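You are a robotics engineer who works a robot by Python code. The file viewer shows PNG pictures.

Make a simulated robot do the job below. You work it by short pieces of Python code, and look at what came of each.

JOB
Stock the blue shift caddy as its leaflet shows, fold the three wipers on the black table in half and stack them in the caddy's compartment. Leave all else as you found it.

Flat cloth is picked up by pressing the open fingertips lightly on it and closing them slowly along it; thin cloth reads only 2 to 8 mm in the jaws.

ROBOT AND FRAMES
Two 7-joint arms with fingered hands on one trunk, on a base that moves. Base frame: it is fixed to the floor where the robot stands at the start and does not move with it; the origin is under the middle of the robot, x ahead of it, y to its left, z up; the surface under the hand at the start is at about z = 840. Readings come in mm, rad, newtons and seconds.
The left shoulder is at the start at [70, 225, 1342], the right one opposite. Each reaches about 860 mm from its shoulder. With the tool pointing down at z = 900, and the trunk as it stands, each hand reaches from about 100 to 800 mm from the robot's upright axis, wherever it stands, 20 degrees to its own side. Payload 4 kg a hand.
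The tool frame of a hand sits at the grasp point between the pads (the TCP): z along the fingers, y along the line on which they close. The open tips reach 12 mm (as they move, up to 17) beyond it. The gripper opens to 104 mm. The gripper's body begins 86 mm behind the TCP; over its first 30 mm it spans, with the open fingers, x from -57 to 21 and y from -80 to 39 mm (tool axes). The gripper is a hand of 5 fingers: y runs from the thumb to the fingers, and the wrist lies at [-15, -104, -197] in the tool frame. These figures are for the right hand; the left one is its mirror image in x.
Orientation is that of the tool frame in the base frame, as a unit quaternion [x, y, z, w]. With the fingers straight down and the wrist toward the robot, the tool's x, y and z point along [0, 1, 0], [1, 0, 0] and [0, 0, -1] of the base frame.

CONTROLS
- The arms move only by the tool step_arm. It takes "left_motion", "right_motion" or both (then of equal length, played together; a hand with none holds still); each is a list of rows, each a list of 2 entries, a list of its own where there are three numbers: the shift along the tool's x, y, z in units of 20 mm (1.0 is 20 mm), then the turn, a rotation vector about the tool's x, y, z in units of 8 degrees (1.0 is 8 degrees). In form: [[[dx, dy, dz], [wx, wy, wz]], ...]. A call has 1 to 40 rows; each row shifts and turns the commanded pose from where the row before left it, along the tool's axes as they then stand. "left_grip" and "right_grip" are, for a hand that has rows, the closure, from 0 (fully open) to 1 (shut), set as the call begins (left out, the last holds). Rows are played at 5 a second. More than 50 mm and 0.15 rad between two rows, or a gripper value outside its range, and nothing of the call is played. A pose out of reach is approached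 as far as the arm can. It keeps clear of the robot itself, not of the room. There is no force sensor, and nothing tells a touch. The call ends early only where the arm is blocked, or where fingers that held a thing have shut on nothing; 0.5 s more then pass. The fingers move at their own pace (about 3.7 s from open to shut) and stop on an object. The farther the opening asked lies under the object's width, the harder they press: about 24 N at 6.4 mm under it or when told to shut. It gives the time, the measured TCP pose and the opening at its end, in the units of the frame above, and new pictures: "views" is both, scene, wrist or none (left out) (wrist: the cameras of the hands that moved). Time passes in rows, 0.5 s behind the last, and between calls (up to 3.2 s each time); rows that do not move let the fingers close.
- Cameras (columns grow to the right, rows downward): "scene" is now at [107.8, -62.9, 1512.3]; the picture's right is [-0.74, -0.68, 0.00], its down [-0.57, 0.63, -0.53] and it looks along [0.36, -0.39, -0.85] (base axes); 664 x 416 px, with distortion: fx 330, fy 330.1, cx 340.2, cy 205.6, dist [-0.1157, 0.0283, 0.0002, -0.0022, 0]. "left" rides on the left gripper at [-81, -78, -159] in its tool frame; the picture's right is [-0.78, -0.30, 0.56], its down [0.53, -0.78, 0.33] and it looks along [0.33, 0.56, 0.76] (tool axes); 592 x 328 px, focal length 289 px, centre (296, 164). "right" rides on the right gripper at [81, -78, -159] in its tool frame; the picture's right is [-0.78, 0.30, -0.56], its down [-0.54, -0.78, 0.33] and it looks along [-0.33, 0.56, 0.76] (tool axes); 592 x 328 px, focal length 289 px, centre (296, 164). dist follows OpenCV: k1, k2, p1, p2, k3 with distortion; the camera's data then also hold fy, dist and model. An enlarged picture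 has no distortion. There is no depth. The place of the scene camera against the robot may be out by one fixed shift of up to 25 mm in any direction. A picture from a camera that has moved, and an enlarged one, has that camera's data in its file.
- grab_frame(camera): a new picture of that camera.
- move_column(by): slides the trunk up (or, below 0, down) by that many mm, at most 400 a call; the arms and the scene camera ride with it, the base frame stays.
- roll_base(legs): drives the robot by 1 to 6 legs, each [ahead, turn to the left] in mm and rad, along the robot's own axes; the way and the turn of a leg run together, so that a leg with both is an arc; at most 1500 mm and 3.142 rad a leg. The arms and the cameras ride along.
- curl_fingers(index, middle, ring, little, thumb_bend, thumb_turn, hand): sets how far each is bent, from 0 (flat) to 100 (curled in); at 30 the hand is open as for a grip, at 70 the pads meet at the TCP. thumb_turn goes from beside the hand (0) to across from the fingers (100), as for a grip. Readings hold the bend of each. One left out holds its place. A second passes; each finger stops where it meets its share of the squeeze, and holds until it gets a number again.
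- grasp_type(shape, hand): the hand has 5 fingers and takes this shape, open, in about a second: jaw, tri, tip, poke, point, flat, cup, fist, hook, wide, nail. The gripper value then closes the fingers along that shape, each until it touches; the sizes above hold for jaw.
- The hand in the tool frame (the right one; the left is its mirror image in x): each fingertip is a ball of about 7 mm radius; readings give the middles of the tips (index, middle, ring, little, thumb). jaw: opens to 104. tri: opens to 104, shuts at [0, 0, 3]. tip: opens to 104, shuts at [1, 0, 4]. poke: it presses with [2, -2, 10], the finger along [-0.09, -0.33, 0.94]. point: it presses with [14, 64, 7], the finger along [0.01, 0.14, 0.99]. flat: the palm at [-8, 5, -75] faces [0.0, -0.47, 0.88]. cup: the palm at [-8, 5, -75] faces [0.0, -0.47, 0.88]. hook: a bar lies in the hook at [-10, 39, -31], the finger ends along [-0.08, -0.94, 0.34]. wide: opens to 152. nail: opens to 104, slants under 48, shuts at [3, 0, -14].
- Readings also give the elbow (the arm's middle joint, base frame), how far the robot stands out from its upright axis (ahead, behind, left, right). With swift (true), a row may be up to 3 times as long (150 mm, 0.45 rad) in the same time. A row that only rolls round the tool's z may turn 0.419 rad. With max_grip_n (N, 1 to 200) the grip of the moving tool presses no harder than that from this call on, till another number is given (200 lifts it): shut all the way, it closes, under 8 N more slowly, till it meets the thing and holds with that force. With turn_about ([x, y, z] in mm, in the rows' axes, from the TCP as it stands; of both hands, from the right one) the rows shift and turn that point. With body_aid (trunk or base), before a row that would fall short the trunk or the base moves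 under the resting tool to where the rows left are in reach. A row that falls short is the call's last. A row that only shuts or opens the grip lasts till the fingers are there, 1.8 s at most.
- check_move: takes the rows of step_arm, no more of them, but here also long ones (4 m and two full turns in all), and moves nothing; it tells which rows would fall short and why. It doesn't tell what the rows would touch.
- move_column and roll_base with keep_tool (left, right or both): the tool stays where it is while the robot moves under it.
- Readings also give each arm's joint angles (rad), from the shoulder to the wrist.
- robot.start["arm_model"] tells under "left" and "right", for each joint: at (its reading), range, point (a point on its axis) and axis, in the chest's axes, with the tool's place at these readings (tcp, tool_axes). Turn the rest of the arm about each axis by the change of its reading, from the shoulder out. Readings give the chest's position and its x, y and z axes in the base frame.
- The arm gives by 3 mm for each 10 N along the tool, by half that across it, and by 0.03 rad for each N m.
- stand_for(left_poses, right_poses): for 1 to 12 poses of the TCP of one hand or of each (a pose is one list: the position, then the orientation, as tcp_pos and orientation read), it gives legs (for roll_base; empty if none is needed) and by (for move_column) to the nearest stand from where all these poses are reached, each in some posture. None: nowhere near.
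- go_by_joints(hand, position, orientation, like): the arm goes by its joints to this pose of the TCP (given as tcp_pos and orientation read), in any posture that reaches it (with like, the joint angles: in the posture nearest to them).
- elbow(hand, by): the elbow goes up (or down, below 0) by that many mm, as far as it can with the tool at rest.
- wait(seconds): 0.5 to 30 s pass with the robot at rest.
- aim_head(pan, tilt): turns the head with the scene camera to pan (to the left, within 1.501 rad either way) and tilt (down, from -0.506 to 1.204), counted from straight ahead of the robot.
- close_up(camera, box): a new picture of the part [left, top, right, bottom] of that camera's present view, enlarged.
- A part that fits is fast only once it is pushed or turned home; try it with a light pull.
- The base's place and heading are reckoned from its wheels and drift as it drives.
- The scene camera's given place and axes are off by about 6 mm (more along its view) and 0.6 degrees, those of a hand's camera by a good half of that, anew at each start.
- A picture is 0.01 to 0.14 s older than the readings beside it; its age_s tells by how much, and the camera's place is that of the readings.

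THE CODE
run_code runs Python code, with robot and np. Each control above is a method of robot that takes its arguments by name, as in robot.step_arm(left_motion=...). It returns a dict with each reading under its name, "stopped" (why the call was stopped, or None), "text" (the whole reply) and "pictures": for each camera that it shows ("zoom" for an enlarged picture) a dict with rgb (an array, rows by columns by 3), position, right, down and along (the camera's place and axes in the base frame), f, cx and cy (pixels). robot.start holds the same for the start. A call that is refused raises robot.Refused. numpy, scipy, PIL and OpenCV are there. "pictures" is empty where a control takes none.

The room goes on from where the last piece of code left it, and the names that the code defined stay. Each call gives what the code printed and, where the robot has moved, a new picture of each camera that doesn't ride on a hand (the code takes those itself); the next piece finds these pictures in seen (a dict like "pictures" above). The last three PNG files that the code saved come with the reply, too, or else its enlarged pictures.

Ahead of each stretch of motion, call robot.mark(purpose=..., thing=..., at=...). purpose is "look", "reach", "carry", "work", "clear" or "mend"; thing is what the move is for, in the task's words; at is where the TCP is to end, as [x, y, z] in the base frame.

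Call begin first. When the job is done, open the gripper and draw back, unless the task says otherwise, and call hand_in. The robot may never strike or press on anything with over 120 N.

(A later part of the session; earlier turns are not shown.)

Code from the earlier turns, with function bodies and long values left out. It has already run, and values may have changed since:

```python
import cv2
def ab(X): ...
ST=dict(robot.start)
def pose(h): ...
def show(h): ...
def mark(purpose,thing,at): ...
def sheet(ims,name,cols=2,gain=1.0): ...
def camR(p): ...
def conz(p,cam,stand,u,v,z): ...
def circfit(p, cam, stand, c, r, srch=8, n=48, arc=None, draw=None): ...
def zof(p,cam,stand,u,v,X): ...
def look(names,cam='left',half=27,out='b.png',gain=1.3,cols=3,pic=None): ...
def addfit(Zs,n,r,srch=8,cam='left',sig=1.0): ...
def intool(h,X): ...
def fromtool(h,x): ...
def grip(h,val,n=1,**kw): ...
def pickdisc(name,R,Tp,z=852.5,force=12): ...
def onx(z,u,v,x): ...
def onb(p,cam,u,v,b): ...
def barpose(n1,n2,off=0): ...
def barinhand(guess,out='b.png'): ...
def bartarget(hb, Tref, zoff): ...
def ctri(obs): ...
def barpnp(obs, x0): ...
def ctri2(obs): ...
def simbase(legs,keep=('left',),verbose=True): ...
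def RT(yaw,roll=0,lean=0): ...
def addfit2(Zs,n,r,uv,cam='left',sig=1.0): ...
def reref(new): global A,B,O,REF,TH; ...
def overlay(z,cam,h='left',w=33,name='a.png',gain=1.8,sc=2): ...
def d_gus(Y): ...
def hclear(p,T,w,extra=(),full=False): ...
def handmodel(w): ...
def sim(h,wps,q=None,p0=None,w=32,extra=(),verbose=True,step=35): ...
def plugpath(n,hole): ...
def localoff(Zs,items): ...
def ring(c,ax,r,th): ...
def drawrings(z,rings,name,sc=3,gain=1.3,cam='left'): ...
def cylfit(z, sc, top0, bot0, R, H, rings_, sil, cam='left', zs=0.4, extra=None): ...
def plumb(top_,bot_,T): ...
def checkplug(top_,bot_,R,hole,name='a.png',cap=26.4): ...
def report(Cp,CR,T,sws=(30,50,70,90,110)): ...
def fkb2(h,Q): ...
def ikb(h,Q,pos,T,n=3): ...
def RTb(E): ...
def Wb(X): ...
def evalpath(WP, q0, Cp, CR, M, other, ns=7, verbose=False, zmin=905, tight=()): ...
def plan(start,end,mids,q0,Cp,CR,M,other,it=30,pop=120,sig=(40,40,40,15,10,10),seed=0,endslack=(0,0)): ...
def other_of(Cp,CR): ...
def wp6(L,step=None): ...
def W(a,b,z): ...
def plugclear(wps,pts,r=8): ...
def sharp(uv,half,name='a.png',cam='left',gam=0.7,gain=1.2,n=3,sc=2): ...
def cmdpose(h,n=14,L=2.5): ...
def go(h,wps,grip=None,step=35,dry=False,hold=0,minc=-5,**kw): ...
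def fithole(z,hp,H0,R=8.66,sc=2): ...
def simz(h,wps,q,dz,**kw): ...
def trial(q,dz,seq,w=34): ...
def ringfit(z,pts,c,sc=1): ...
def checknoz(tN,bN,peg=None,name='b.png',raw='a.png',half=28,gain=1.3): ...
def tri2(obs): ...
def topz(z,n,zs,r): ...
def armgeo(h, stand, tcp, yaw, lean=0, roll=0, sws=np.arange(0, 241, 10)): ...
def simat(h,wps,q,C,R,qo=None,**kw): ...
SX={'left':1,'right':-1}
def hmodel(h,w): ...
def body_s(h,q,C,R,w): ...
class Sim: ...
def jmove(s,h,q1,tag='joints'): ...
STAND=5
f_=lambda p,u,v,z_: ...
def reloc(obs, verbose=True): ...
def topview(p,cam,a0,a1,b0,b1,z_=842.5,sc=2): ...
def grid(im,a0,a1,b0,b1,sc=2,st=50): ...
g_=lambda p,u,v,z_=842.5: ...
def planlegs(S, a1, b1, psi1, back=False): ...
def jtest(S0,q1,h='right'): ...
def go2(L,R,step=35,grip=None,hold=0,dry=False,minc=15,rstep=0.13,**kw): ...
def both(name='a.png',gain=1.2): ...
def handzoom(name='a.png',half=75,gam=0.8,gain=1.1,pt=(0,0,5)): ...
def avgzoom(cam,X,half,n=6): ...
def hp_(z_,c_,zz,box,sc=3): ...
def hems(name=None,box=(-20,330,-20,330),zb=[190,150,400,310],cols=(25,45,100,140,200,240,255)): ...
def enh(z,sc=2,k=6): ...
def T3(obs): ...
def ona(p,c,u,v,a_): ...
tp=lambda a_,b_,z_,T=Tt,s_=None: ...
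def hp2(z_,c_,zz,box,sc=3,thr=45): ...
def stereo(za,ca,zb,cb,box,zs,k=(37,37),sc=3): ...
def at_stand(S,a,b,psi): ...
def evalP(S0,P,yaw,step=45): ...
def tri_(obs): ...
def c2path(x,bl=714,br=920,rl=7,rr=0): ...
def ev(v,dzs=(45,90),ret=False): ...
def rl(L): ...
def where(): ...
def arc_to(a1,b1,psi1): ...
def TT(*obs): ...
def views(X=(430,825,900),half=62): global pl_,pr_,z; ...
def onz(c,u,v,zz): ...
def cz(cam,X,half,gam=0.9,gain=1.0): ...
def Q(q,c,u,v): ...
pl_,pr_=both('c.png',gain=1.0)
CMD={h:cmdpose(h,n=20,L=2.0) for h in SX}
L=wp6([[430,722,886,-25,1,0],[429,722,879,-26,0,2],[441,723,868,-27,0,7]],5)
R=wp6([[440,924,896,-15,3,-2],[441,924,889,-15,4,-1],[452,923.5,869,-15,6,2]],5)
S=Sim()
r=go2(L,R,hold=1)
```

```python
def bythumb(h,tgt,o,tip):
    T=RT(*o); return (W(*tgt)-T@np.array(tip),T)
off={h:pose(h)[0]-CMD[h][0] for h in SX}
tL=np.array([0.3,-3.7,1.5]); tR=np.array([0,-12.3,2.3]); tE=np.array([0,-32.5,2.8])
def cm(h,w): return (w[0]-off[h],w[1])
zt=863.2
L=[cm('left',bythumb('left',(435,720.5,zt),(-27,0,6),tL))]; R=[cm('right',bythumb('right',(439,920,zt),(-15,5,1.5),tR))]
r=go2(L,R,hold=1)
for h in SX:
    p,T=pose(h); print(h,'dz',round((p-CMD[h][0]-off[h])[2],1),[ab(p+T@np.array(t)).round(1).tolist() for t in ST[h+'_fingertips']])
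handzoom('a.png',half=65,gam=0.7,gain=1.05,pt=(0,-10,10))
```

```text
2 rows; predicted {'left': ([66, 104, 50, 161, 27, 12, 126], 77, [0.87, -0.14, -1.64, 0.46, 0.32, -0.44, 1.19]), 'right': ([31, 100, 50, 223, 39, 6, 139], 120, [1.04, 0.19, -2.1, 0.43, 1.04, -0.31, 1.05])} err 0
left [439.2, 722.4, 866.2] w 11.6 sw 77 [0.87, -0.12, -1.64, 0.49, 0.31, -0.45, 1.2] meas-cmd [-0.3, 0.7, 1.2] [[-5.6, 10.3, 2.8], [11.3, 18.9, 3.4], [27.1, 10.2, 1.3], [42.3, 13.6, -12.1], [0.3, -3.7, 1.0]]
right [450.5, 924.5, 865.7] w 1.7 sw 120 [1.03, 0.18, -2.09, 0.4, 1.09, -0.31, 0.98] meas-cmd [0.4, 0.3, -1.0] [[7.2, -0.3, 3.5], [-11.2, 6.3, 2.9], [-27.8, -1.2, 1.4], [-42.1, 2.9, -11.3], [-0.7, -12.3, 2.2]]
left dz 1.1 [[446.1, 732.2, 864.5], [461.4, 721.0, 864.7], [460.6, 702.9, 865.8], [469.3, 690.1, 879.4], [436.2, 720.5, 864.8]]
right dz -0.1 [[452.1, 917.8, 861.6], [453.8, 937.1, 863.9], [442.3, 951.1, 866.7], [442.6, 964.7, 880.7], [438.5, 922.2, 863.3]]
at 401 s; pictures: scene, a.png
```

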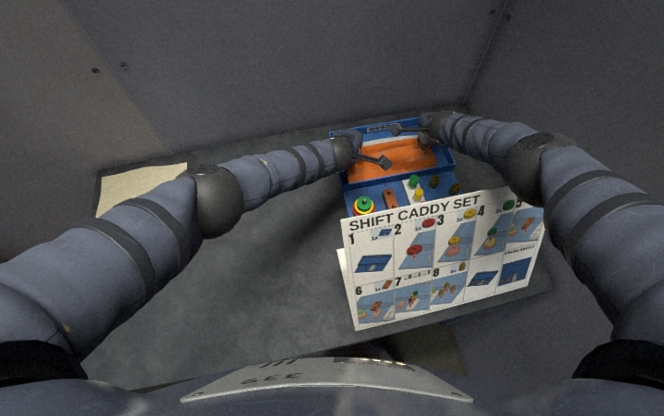

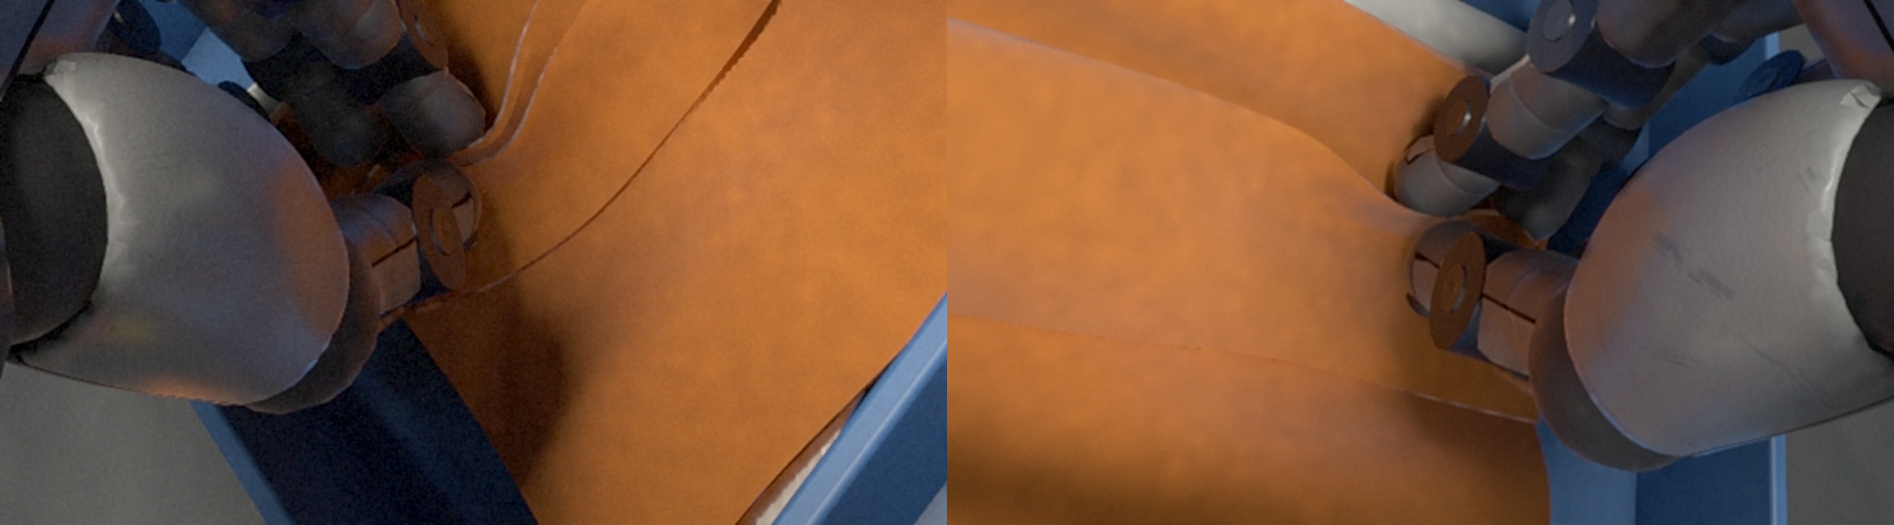

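```python
n=10; L=[];R=[]
for i in range(1,n+1):
    f=i/n; g=min(1,f*1.1)
    L.append(cm('left',bythumb('left',(436-36*f,720.5-2*f,862.7),(-27,0,6-3*g),tL+(tE-tL)*g)))
    R.append(cm('right',bythumb('right',(438.5-37*f,922-2*f,862.0),(-15,5-0.5*g,2+0.5*g),tR+(tE-tR)*max(0,(g-0.2)/0.8))))
S=Sim(); S.v=False; S.w={h:50 for h in SX}; S.arms(L,R); print(np.min([x[0] for x in S.log],0).round(),np.min([x[1] for x in S.log],0).round())
mark('work','orange wiper',L[-1][0])
r=go2(L,R,grip=1-50/104,hold=1); print(r.get('stopped')); show('right')
for h in SX:
    p,T=pose(h); print(h,'dz',round((p-CMD[h][0]-off[h])[2],1),[ab(p+T@np.array(t)).round(1).tolist() for t in ST[h+'_fingertips']])
views((430,815,870),50); handzoom('a.png',half=85,gam=0.7,gain=1.05,pt=(0,-10,10))
```

```text
[ 57.  95.  29. 160.  20.   8. 124.] [ 26.  93.  29. 226.  43.   7. 134.]
11 rows; predicted {'left': ([57, 95, 29, 160, 20, 8, 124], 76, [0.88, -0.18, -1.63, 0.41, 0.46, -0.46, 1.06]), 'right': ([26, 93, 29, 226, 43, 7, 134], 121, [1.07, 0.3, -2.11, 0.65, 0.7, -0.36, 1.4])} err 0
left [429.6, 733.0, 867.5] w 45.6 sw 76 [0.88, -0.17, -1.62, 0.44, 0.44, -0.48, 1.06] meas-cmd [-0.6, 1.1, 0.4] [[-6.2, 30.7, 2.8], [11.5, 31.3, 4.0], [27.9, 30.4, 0.8], [41.6, 32.0, -12.9], [0.0, -32.1, 2.9]]
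right [433.4, 929.7, 866.8] w 36.7 sw 116 [1.05, 0.3, -2.03, 0.64, 0.7, -0.37, 1.31] meas-cmd [1.3, -0.1, -0.3] [[6.3, 24.8, 4.4], [-11.4, 25.1, 2.7], [-27.7, 18.6, -0.4], [-42.0, 22.1, -12.2], [-0.4, -27.1, 3.0]]
None
right abz [433.4 929.7 866.8] yaw -14.7 tilt 5.2 w 36.7 q [1.05, 0.3, -2.03, 0.64, 0.7, -0.37, 1.31] ((20, 'fore'), (111, 'fing'), array([  98.,  917., 1272.])) chest z 1438.3
left dz 0.3 [[454.2, 752.5, 866.2], [462.8, 737.0, 865.0], [469.3, 721.9, 868.2], [476.4, 710.1, 882.0], [401.1, 718.5, 863.0]]
right dz 0.6 [[459.1, 930.3, 862.9], [454.8, 947.3, 866.0], [444.3, 961.1, 870.2], [443.8, 974.7, 883.2], [407.2, 923.5, 862.8]]
at 403 s; pictures: scene, c.png, b.png, a.png
```

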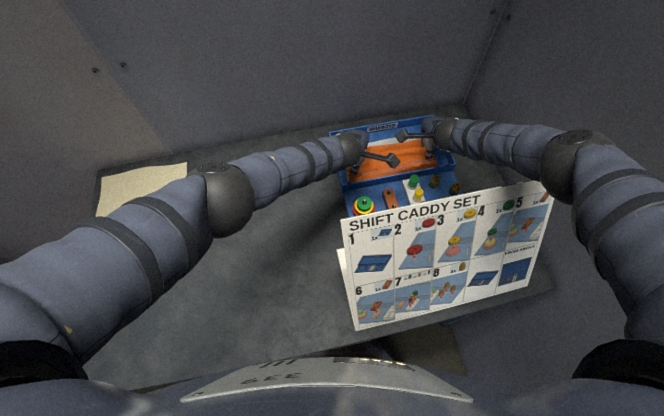

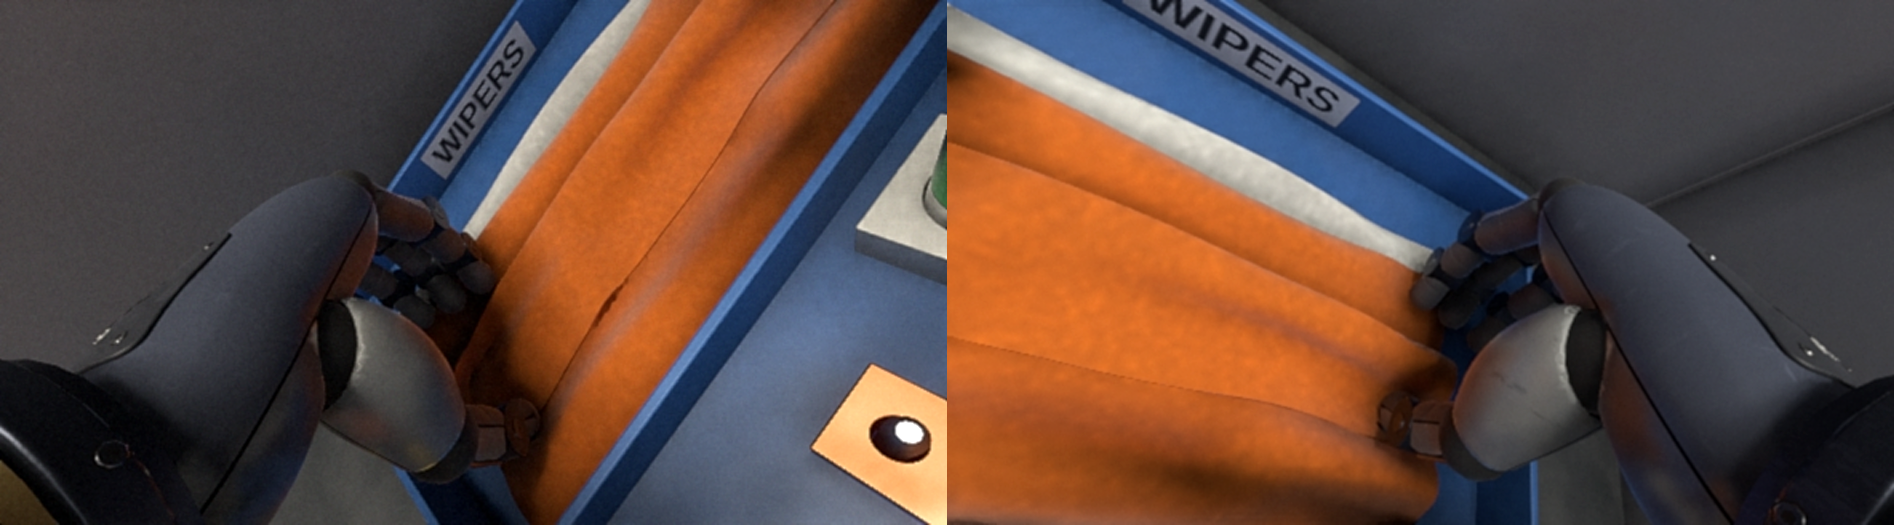

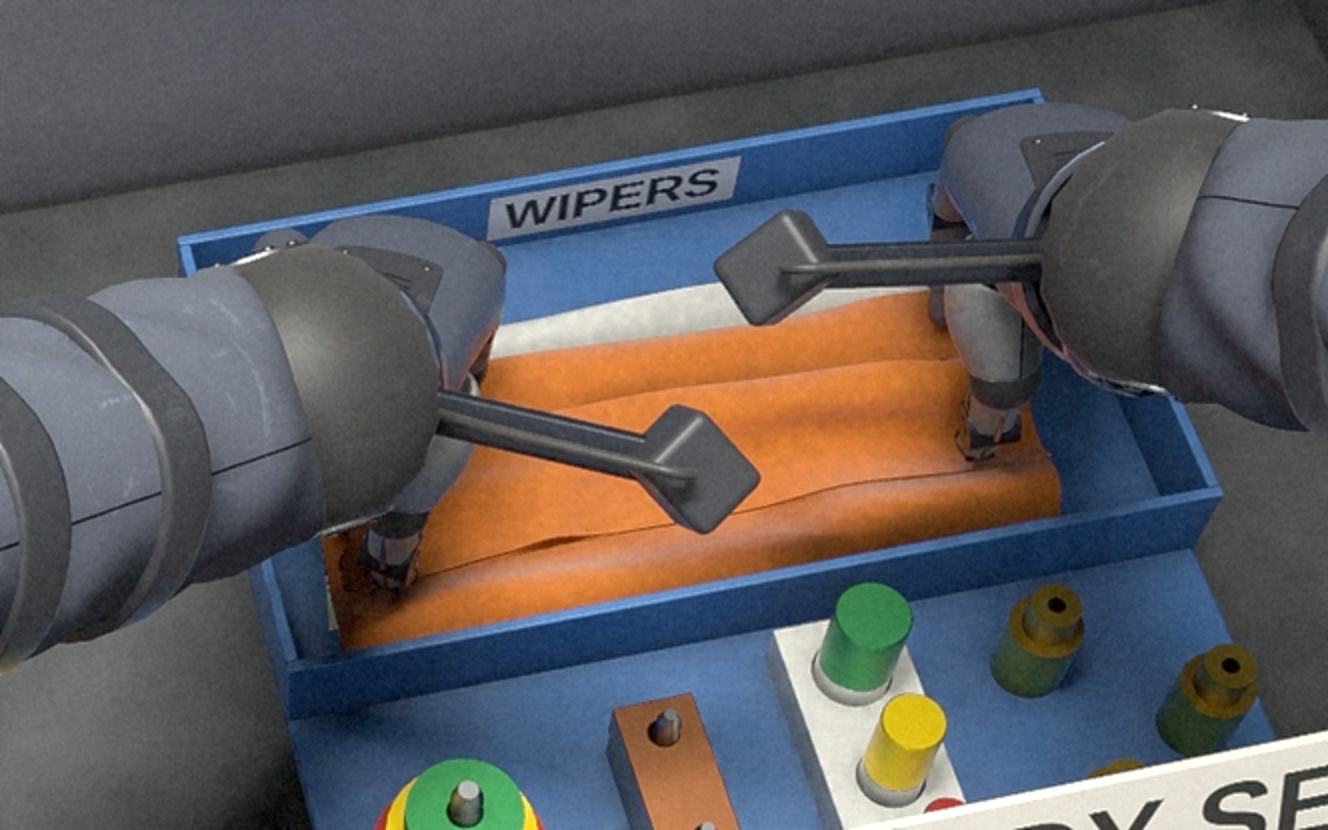

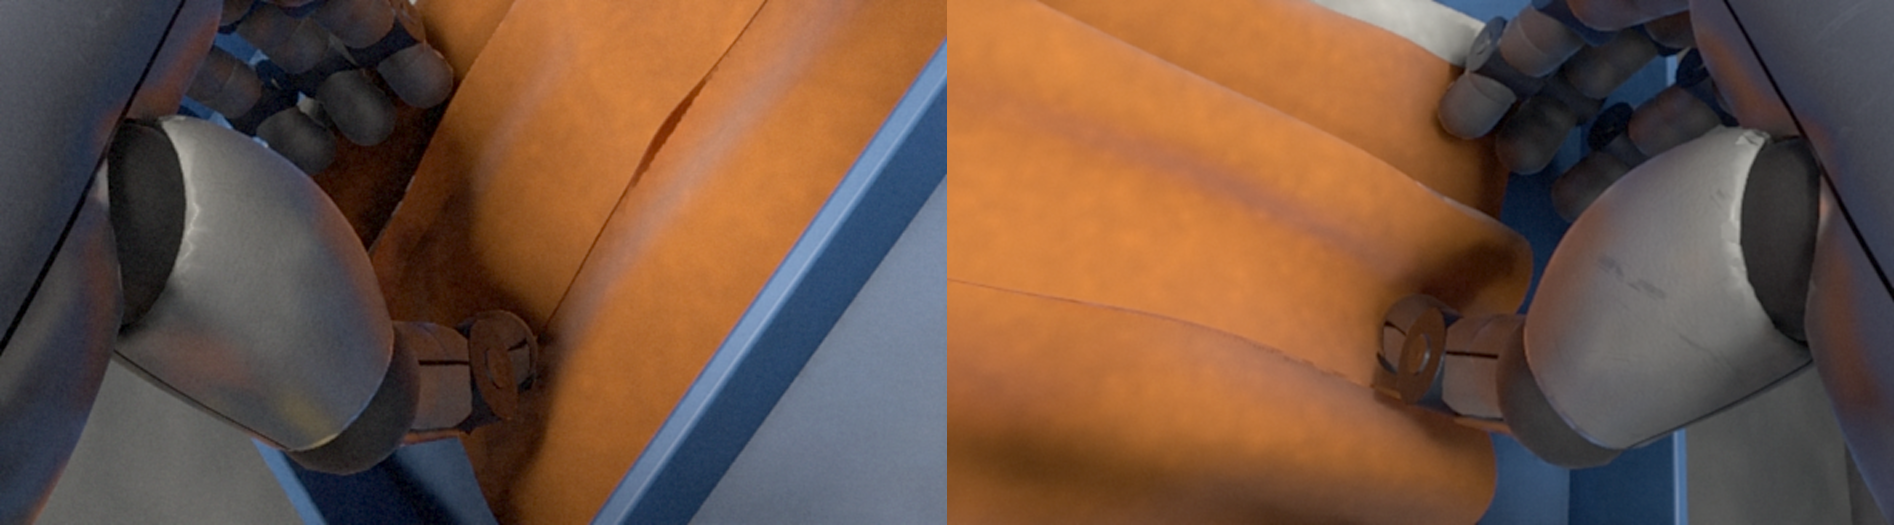

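```python
mark('clear','orange wiper',W(432,730,925))
r=go2(wp6([[430,733,880,-27,0,3],[432,730,925,-22,3,2]],15),wp6([[433,928,880,-15,4,1],[433,926,925,-15,1,0]],15),hold=1); print(r.get('stopped'))
views((430,815,870),50)
t1=grid(topview(pl_,'left',350,540,665,995,z_=865,sc=3),350,540,665,995,sc=3,st=20); t2=grid(topview(pr_,'right',350,540,665,995,z_=865,sc=3),350,540,665,995,sc=3,st=20)
sheet([t1,t2],'a.png',cols=2,gain=1.2)
```

```text
6 rows; predicted {'left': ([69, 102, 30, 167, 29, 15, 97], 75, [0.96, 0.01, -1.58, 0.84, 0.43, -0.73, 1.19]), 'right': ([37, 97, 30, 244, 53, 13, 124], 115, [1.2, 0.45, -2.03, 0.93, 0.81, -0.46, 1.26])} err 0
left [431.2, 729.0, 925.6] w 49.6 sw 76 [0.96, 0.01, -1.6, 0.85, 0.44, -0.73, 1.2] meas-cmd [-0.4, 1.2, 0.6] [[-6.0, 31.9, 3.6], [11.5, 31.3, 3.8], [28.4, 32.4, 1.3], [41.9, 34.5, -12.4], [0.1, -33.5, 2.4]]
right [433.9, 925.7, 925.1] w 47.9 sw 116 [1.21, 0.44, -2.04, 0.92, 0.83, -0.46, 1.25] meas-cmd [0.9, -0.0, 0.1] [[5.3, 32.0, 4.7], [-11.0, 32.0, 4.0], [-28.4, 32.6, -0.1], [-42.3, 35.3, -12.4], [0.3, -32.7, 2.8]]
None
at 405 s; pictures: scene, c.png, b.png, a.png
```

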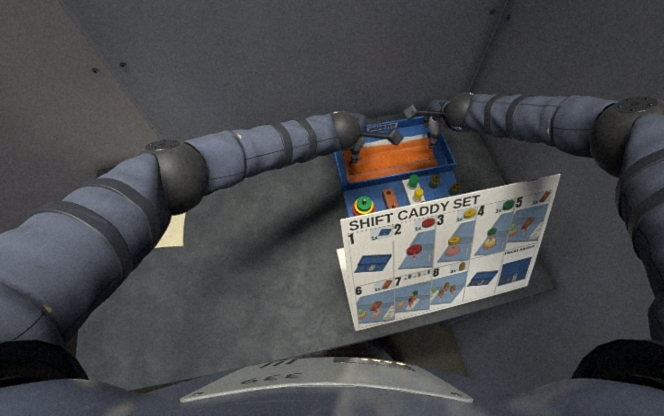

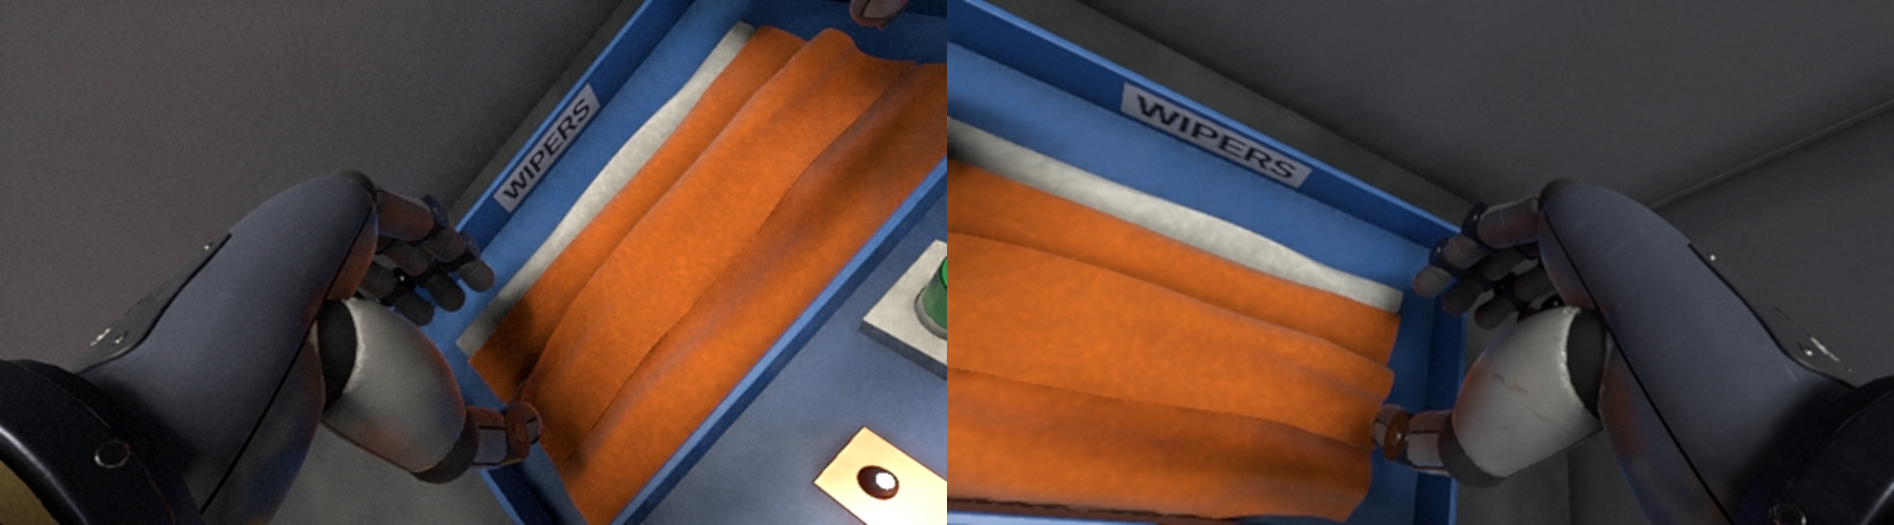

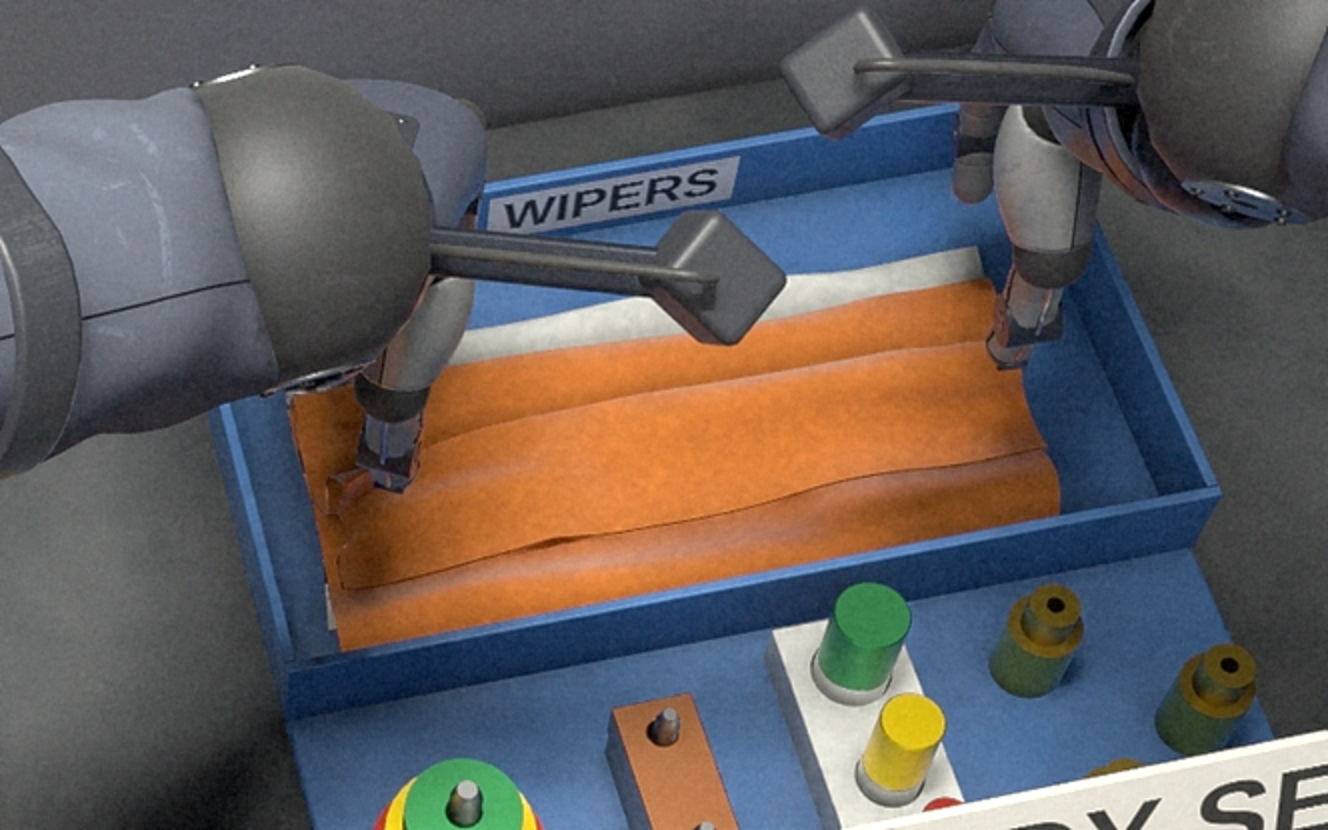

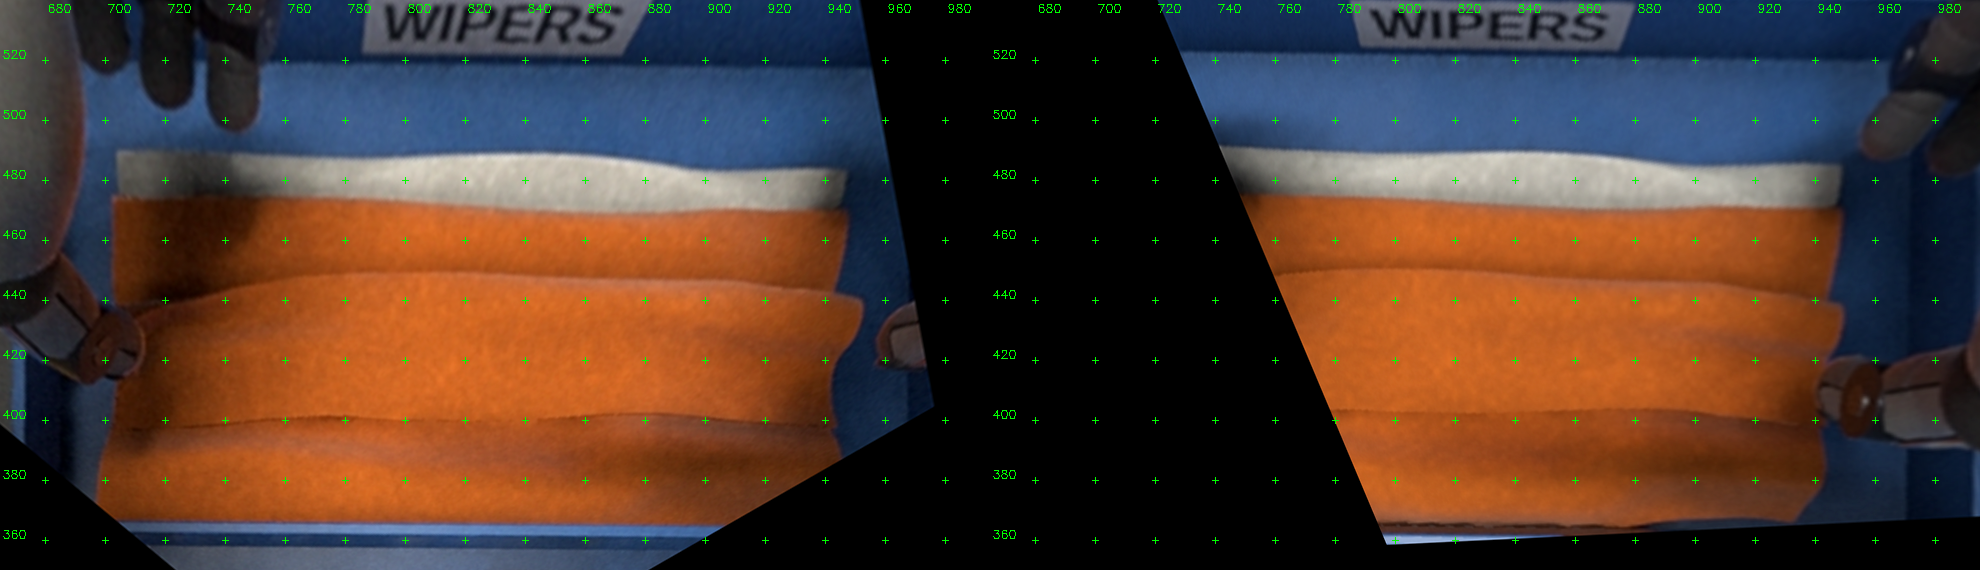

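```python
ims=[];QQ=[]
for cam,X,hf in [('left',(465,710,865),36),('scene',(465,710,865),15),('right',(465,935,865),36),('left',(465,935,865),26),('scene',(465,935,865),15)]:
    q,i=cz(cam,X,hf,0.7,1.05); QQ.append(q); ims.append(cv2.resize(i,(888,492),interpolation=cv2.INTER_CUBIC))
sheet(ims,'a.png',cols=2)
```

```text
at 405 s; pictures: a.png
```

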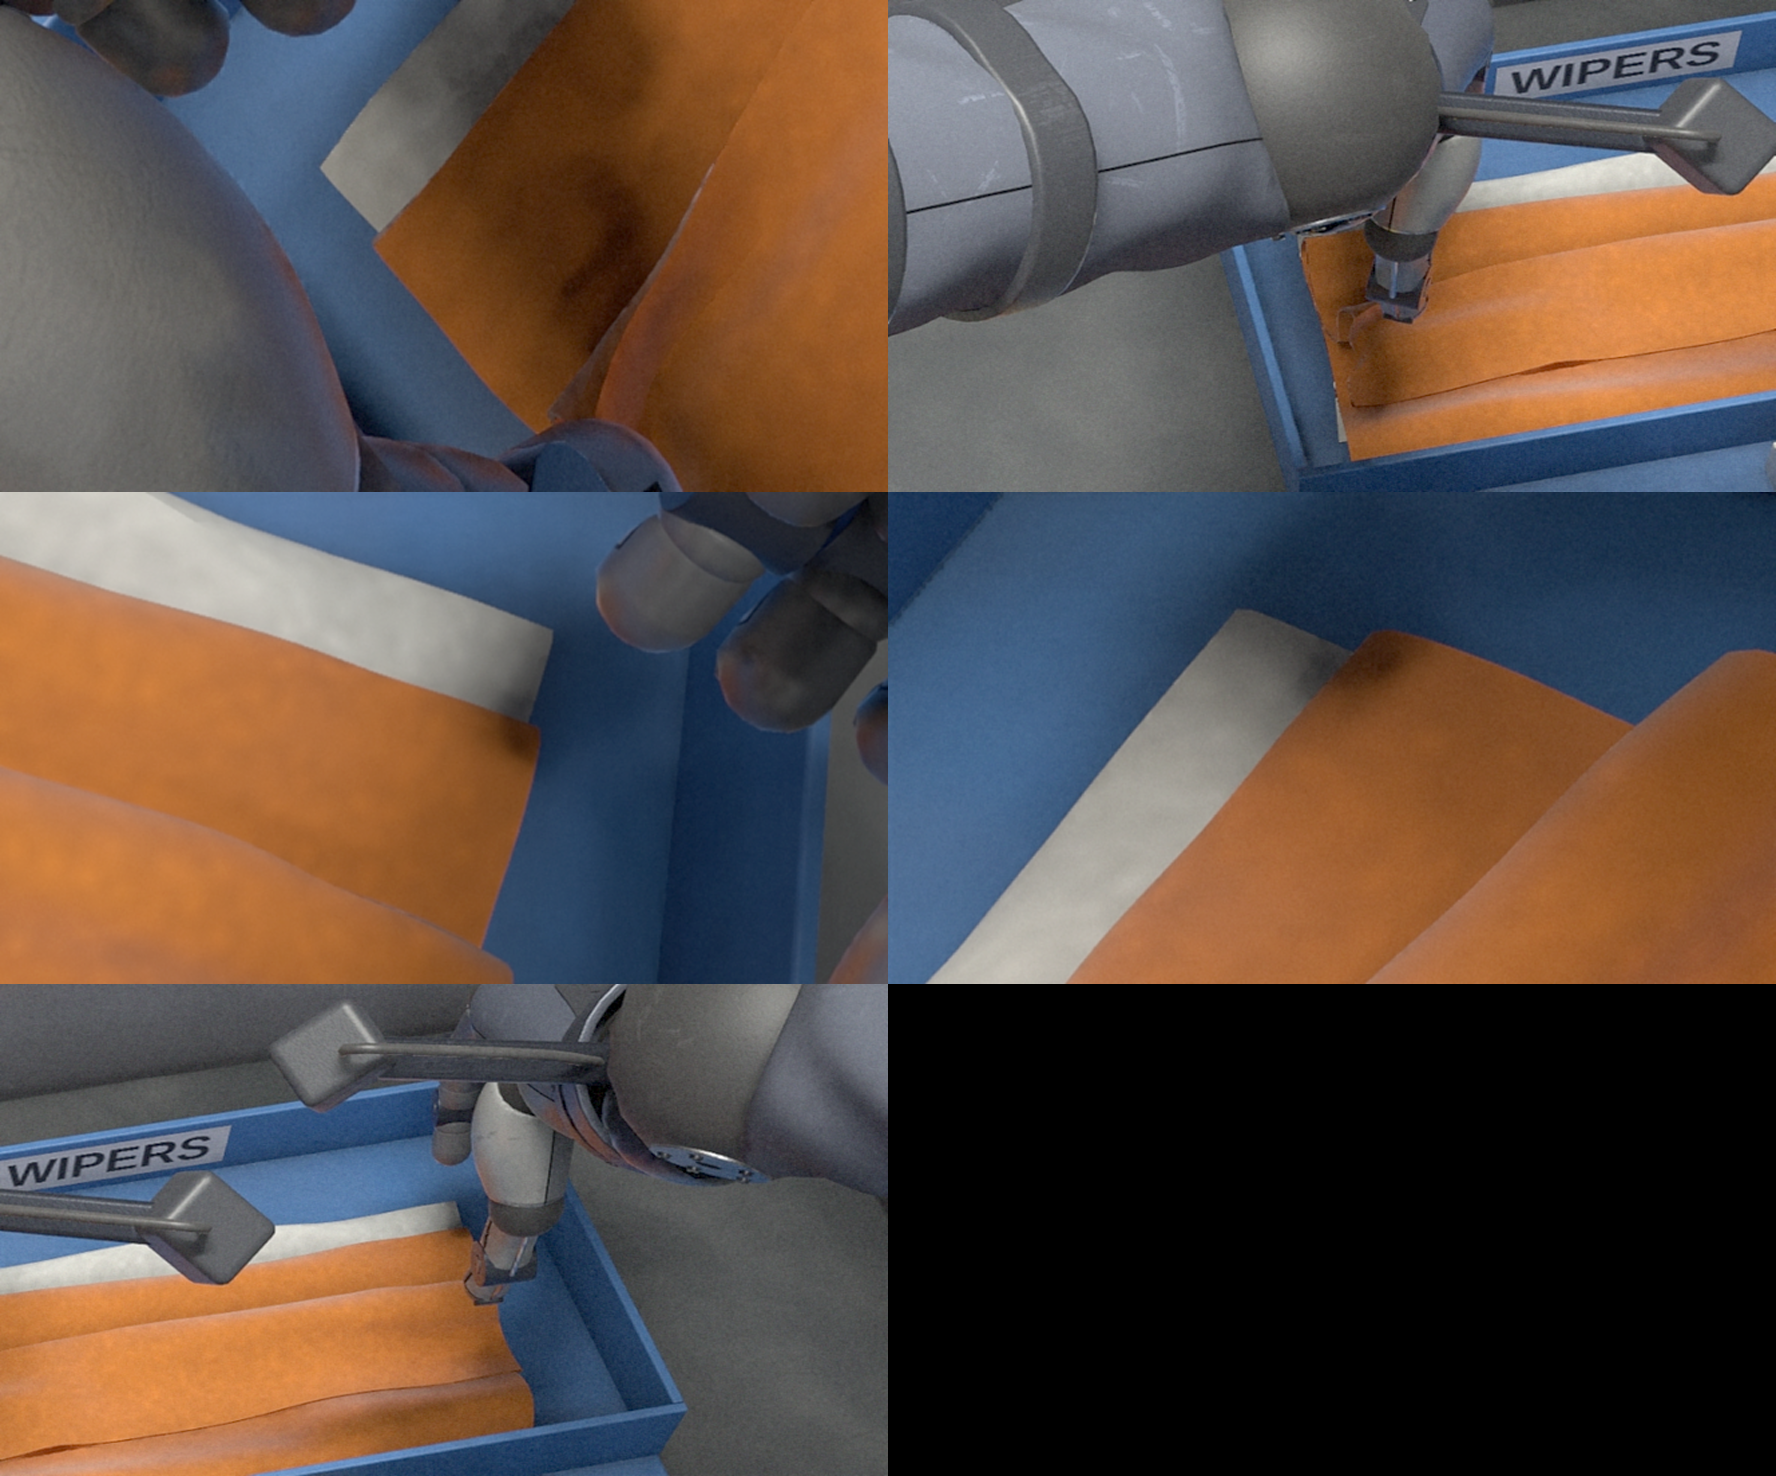

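```python
qL,sL,qR,qRl,sR=QQ
print('o fold L',tri_([Q(qL,'left',373,243),Q(sL,'scene',1301,238)]))
print('o fold R',tri_([Q(qR,'right',540,730),Q(qRl,'left',1382,631),Q(sR,'scene',468,1229)]))
print('w fold R',tri_([Q(qR,'right',553,631),Q(qRl,'left',1239,609),Q(sR,'scene',456,1202)]))
print('ridge R',tri_([Q(qR,'right',512,968),Q(qRl,'left',1730,651)]))
print('ridge L',tri_([Q(qL,'left',550,412),Q(sL,'scene',1339,311)]))
print('w fold L',[ab(conz(*Q(qL,'left',320,169)[:2],STAND,*Q(qL,'left',320,169)[2:],zz)).round(1).tolist() for zz in (853,858,863)])
print('top hem R',TT(('s',1046,449),('l',915,63)))
```

```text
o fold L (array([475.9, 701.9, 860.8]), [0.5, 0.5])
o fold R (array([473.6, 954. , 855.7]), [0.5, 0.7, 1.1])
w fold R (array([490.1, 955.7, 853.1]), [0.4, 0.8, 1.1])
ridge R (array([436. , 944.9, 872.6]), [0.2, 0.2])
ridge L (array([438.2, 706.1, 863.2]), [0.8, 0.8])
w fold L [[497.1, 700.7, 853.0], [493.5, 702.0, 858.0], [489.9, 703.4, 863.0]]
top hem R ([397.2, 944.3, 862.2], [0.8, 0.8])
at 405 s; pictures: none, as the robot has not moved
```

```python
OL=[-20,2,4]; OR=[-15,4,1]
L=wp6([[440,733,900]+OL],10)+wp6([[440,733,870.5]+OL],8); R=wp6([[441,926,900]+OR],10)+wp6([[441,926,872]+OR],8)
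S=Sim(); S.w={h:33 for h in SX}; S.arms(L,R)
mark('mend','orange wiper',W(440,733,870.5))
r=go2(L,R,grip=1-33/104,hold=1); print(r.get('stopped')); show('right')
for h in SX:
    p,T=pose(h); print(h,[ab(p+T@np.array(t)).round(1).tolist() for t in ST[h+'_fingertips']])
handzoom('a.png',half=75,gam=0.65,gain=1.1,pt=(0,0,5)); views((430,815,870),50)
```

```text
arms0 | stand [-169.0, 542.0, 1438.0] -13 err 0
    l [440, 733, 900] y-20 leaf/wall/oth/body/lim/sv/q6 [77, 99, 23, 174, 32, 19, 101] sw 76 [0.92, -0.08, -1.61, 0.64, 0.36, -0.64, 1.26]
    r [441, 926, 900] y-15 leaf/wall/oth/body/lim/sv/q6 [54, 101, 23, 252, 52, 14, 125] sw 116 [1.14, 0.35, -2.05, 0.77, 0.79, -0.44, 1.26]
arms1 | stand [-169.0, 542.0, 1438.0] -13 err 0
    l [440, 733, 871] y-20 leaf/wall/oth/body/lim/sv/q6 [55, 99, 23, 159, 19, 9, 112] sw 75 [0.88, -0.21, -1.61, 0.36, 0.38, -0.48, 1.21]
    r [441, 926, 872] y-15 leaf/wall/oth/body/lim/sv/q6 [33, 101, 23, 235, 51, 9, 130] sw 118 [1.07, 0.27, -2.06, 0.59, 0.88, -0.36, 1.18]
8 rows; predicted {'left': ([55, 99, 23, 159, 19, 9, 101], 75, [0.88, -0.21, -1.61, 0.36, 0.38, -0.48, 1.21]), 'right': ([33, 101, 23, 235, 51, 9, 125], 118, [1.07, 0.27, -2.06, 0.59, 0.88, -0.36, 1.18])} err 0
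left [439.2, 732.7, 870.8] w 34.8 sw 73 [0.88, -0.2, -1.59, 0.38, 0.36, -0.49, 1.21] meas-cmd [-0.7, 0.5, 0.3] [[-6.4, 24.2, 4.4], [10.7, 22.6, 3.7], [28.1, 23.7, 0.9], [42.8, 26.8, -11.9], [0.0, -23.9, 3.0]]
right [442.0, 925.5, 871.8] w 34.2 sw 116 [1.06, 0.26, -2.03, 0.57, 0.9, -0.36, 1.13] meas-cmd [1.1, 0.1, -0.2] [[6.6, 23.2, 3.9], [-10.9, 23.4, 4.4], [-27.3, 24.3, 0.6], [-42.2, 26.0, -12.3], [-0.3, -24.3, 3.1]]
None
right abz [442.  925.5 871.8] yaw -14.8 tilt 4.2 w 34.2 q [1.06, 0.26, -2.03, 0.57, 0.9, -0.36, 1.13] ((28, 'fore'), (102, 'fing'), array([ 104.,  906., 1273.])) chest z 1438.4
left [[459.9, 747.2, 868.3], [464.2, 730.6, 868.2], [471.1, 714.4, 870.4], [478.4, 700.9, 882.7], [416.9, 724.8, 866.2]]
right [[466.1, 925.3, 867.8], [461.8, 942.3, 868.5], [458.5, 958.1, 873.5], [456.4, 971.9, 887.4], [418.4, 919.8, 868.4]]
at 407 s; pictures: scene, a.png, c.png, b.png
```

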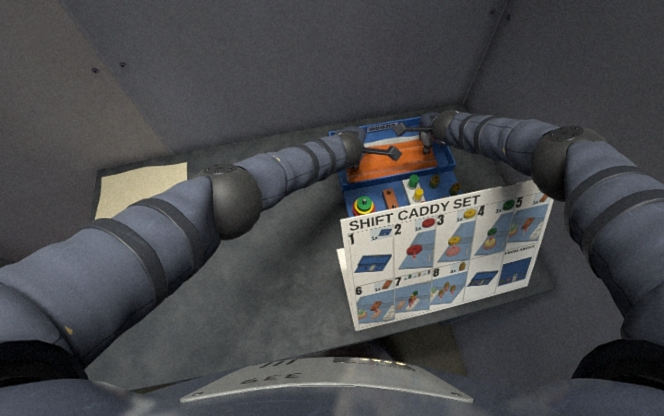

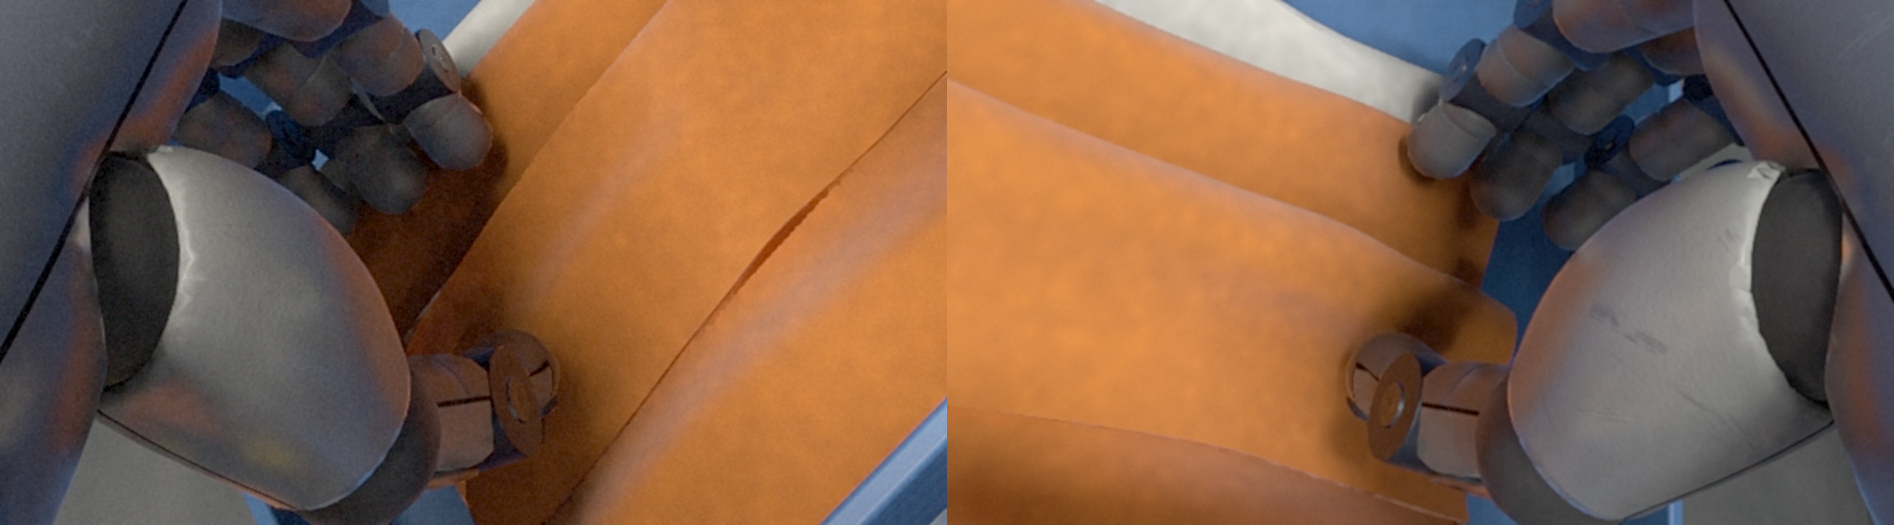

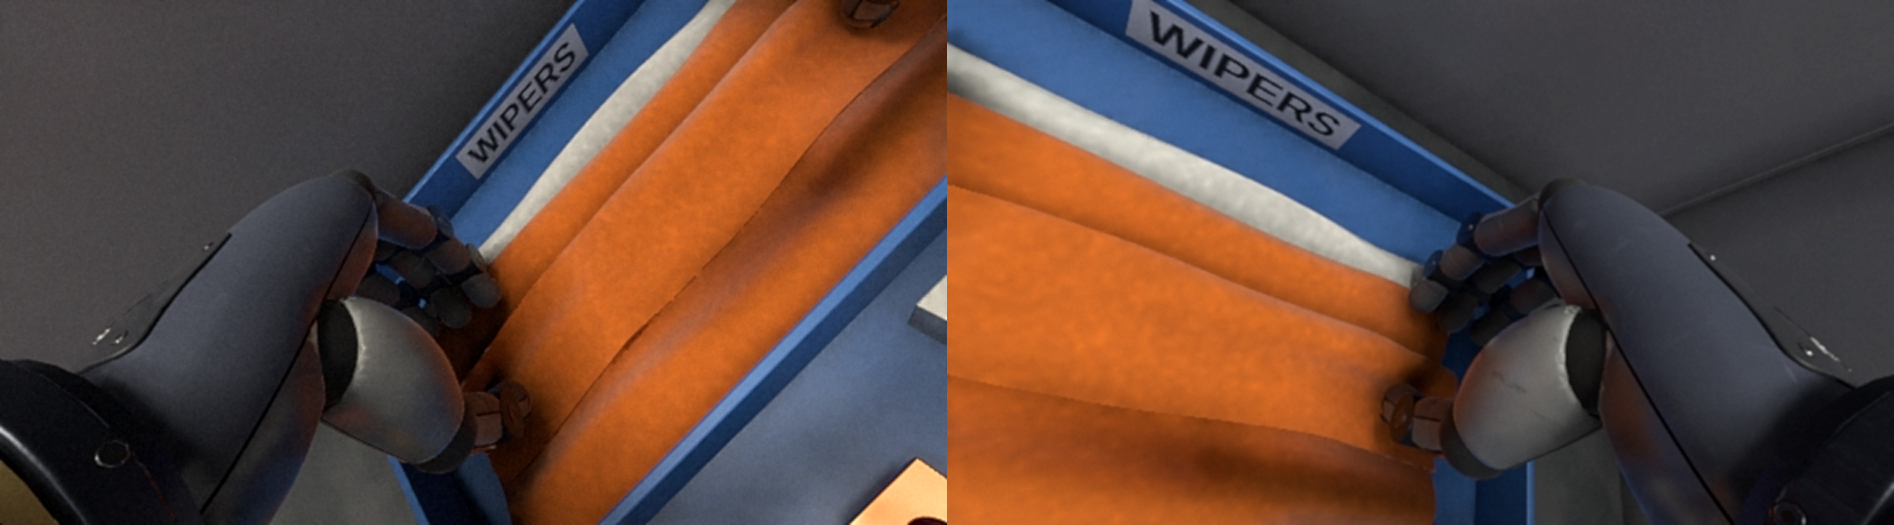

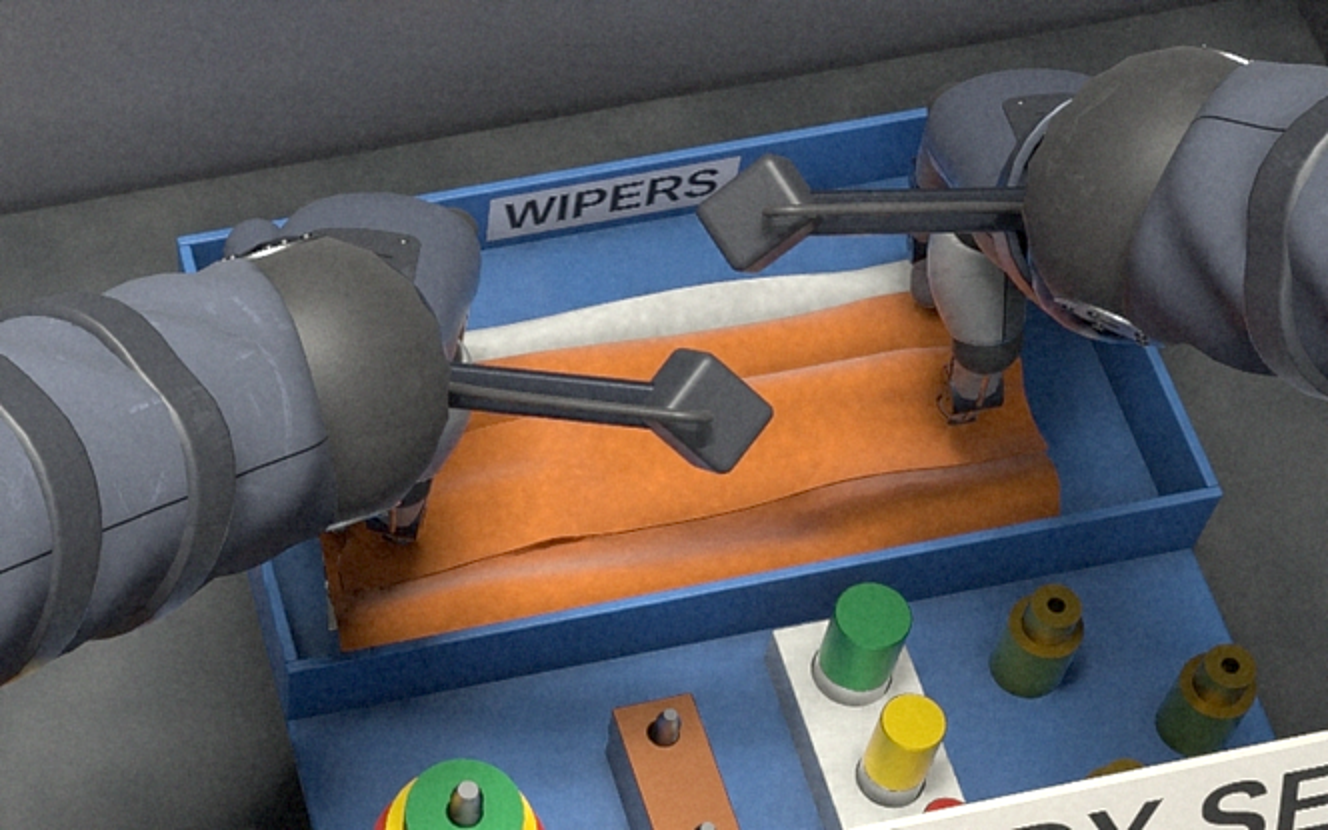

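```python
OL=[-20,2,2.5]; OR=[-15,4,0]
L=wp6([[437,732.5,869.3,-20,2,3.3]])+wp6([[429,730.5,869.0]+OL],1.8); R=wp6([[438,925.5,870.8,-15,4,0.5]])+wp6([[429,923.5,870.5]+OR],1.8)
r=go2(L,R,grip=1.0,hold=6,max_grip_n=9); print(r.get('stopped')); show('right')
handzoom('a.png',half=65,gam=0.65,gain=1.1,pt=(0,0,5)); views((430,815,870),50)
```

```text
13 rows; predicted {'left': ([55, 109, 21, 158, 19, 9, 115], 73, [0.87, -0.16, -1.59, 0.47, 0.37, -0.55, 1.22]), 'right': ([31, 112, 21, 235, 53, 10, 130], 116, [1.07, 0.31, -2.03, 0.68, 0.8, -0.4, 1.23])} err 0
left [428.3, 729.8, 869.1] w 0.0 sw 73 [0.87, -0.15, -1.58, 0.49, 0.36, -0.56, 1.23] meas-cmd [-0.5, 0.9, 0.1] [[-6.9, 2.7, 3.9], [11.5, 2.7, 5.1], [28.2, -0.5, -0.4], [42.5, 2.4, -11.8], [-0.6, -7.7, 4.1]]
right [430.3, 923.1, 869.9] w 0.0 sw 116 [1.07, 0.3, -2.03, 0.66, 0.83, -0.39, 1.19] meas-cmd [1.4, -0.0, -0.6] [[5.4, 2.3, 4.5], [-11.7, 0.7, 4.4], [-28.2, -0.4, -0.7], [-42.6, 1.8, -12.4], [-0.7, -10.9, 3.5]]
None
right abz [430.3 923.1 869.9] yaw -14.8 tilt 4.3 w 0.0 q [1.07, 0.3, -2.03, 0.66, 0.83, -0.39, 1.19] ((26, 'fore'), (113, 'fing'), array([ 100.,  918., 1276.])) chest z 1438.4
at 410 s; pictures: scene, a.png, c.png, b.png
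```

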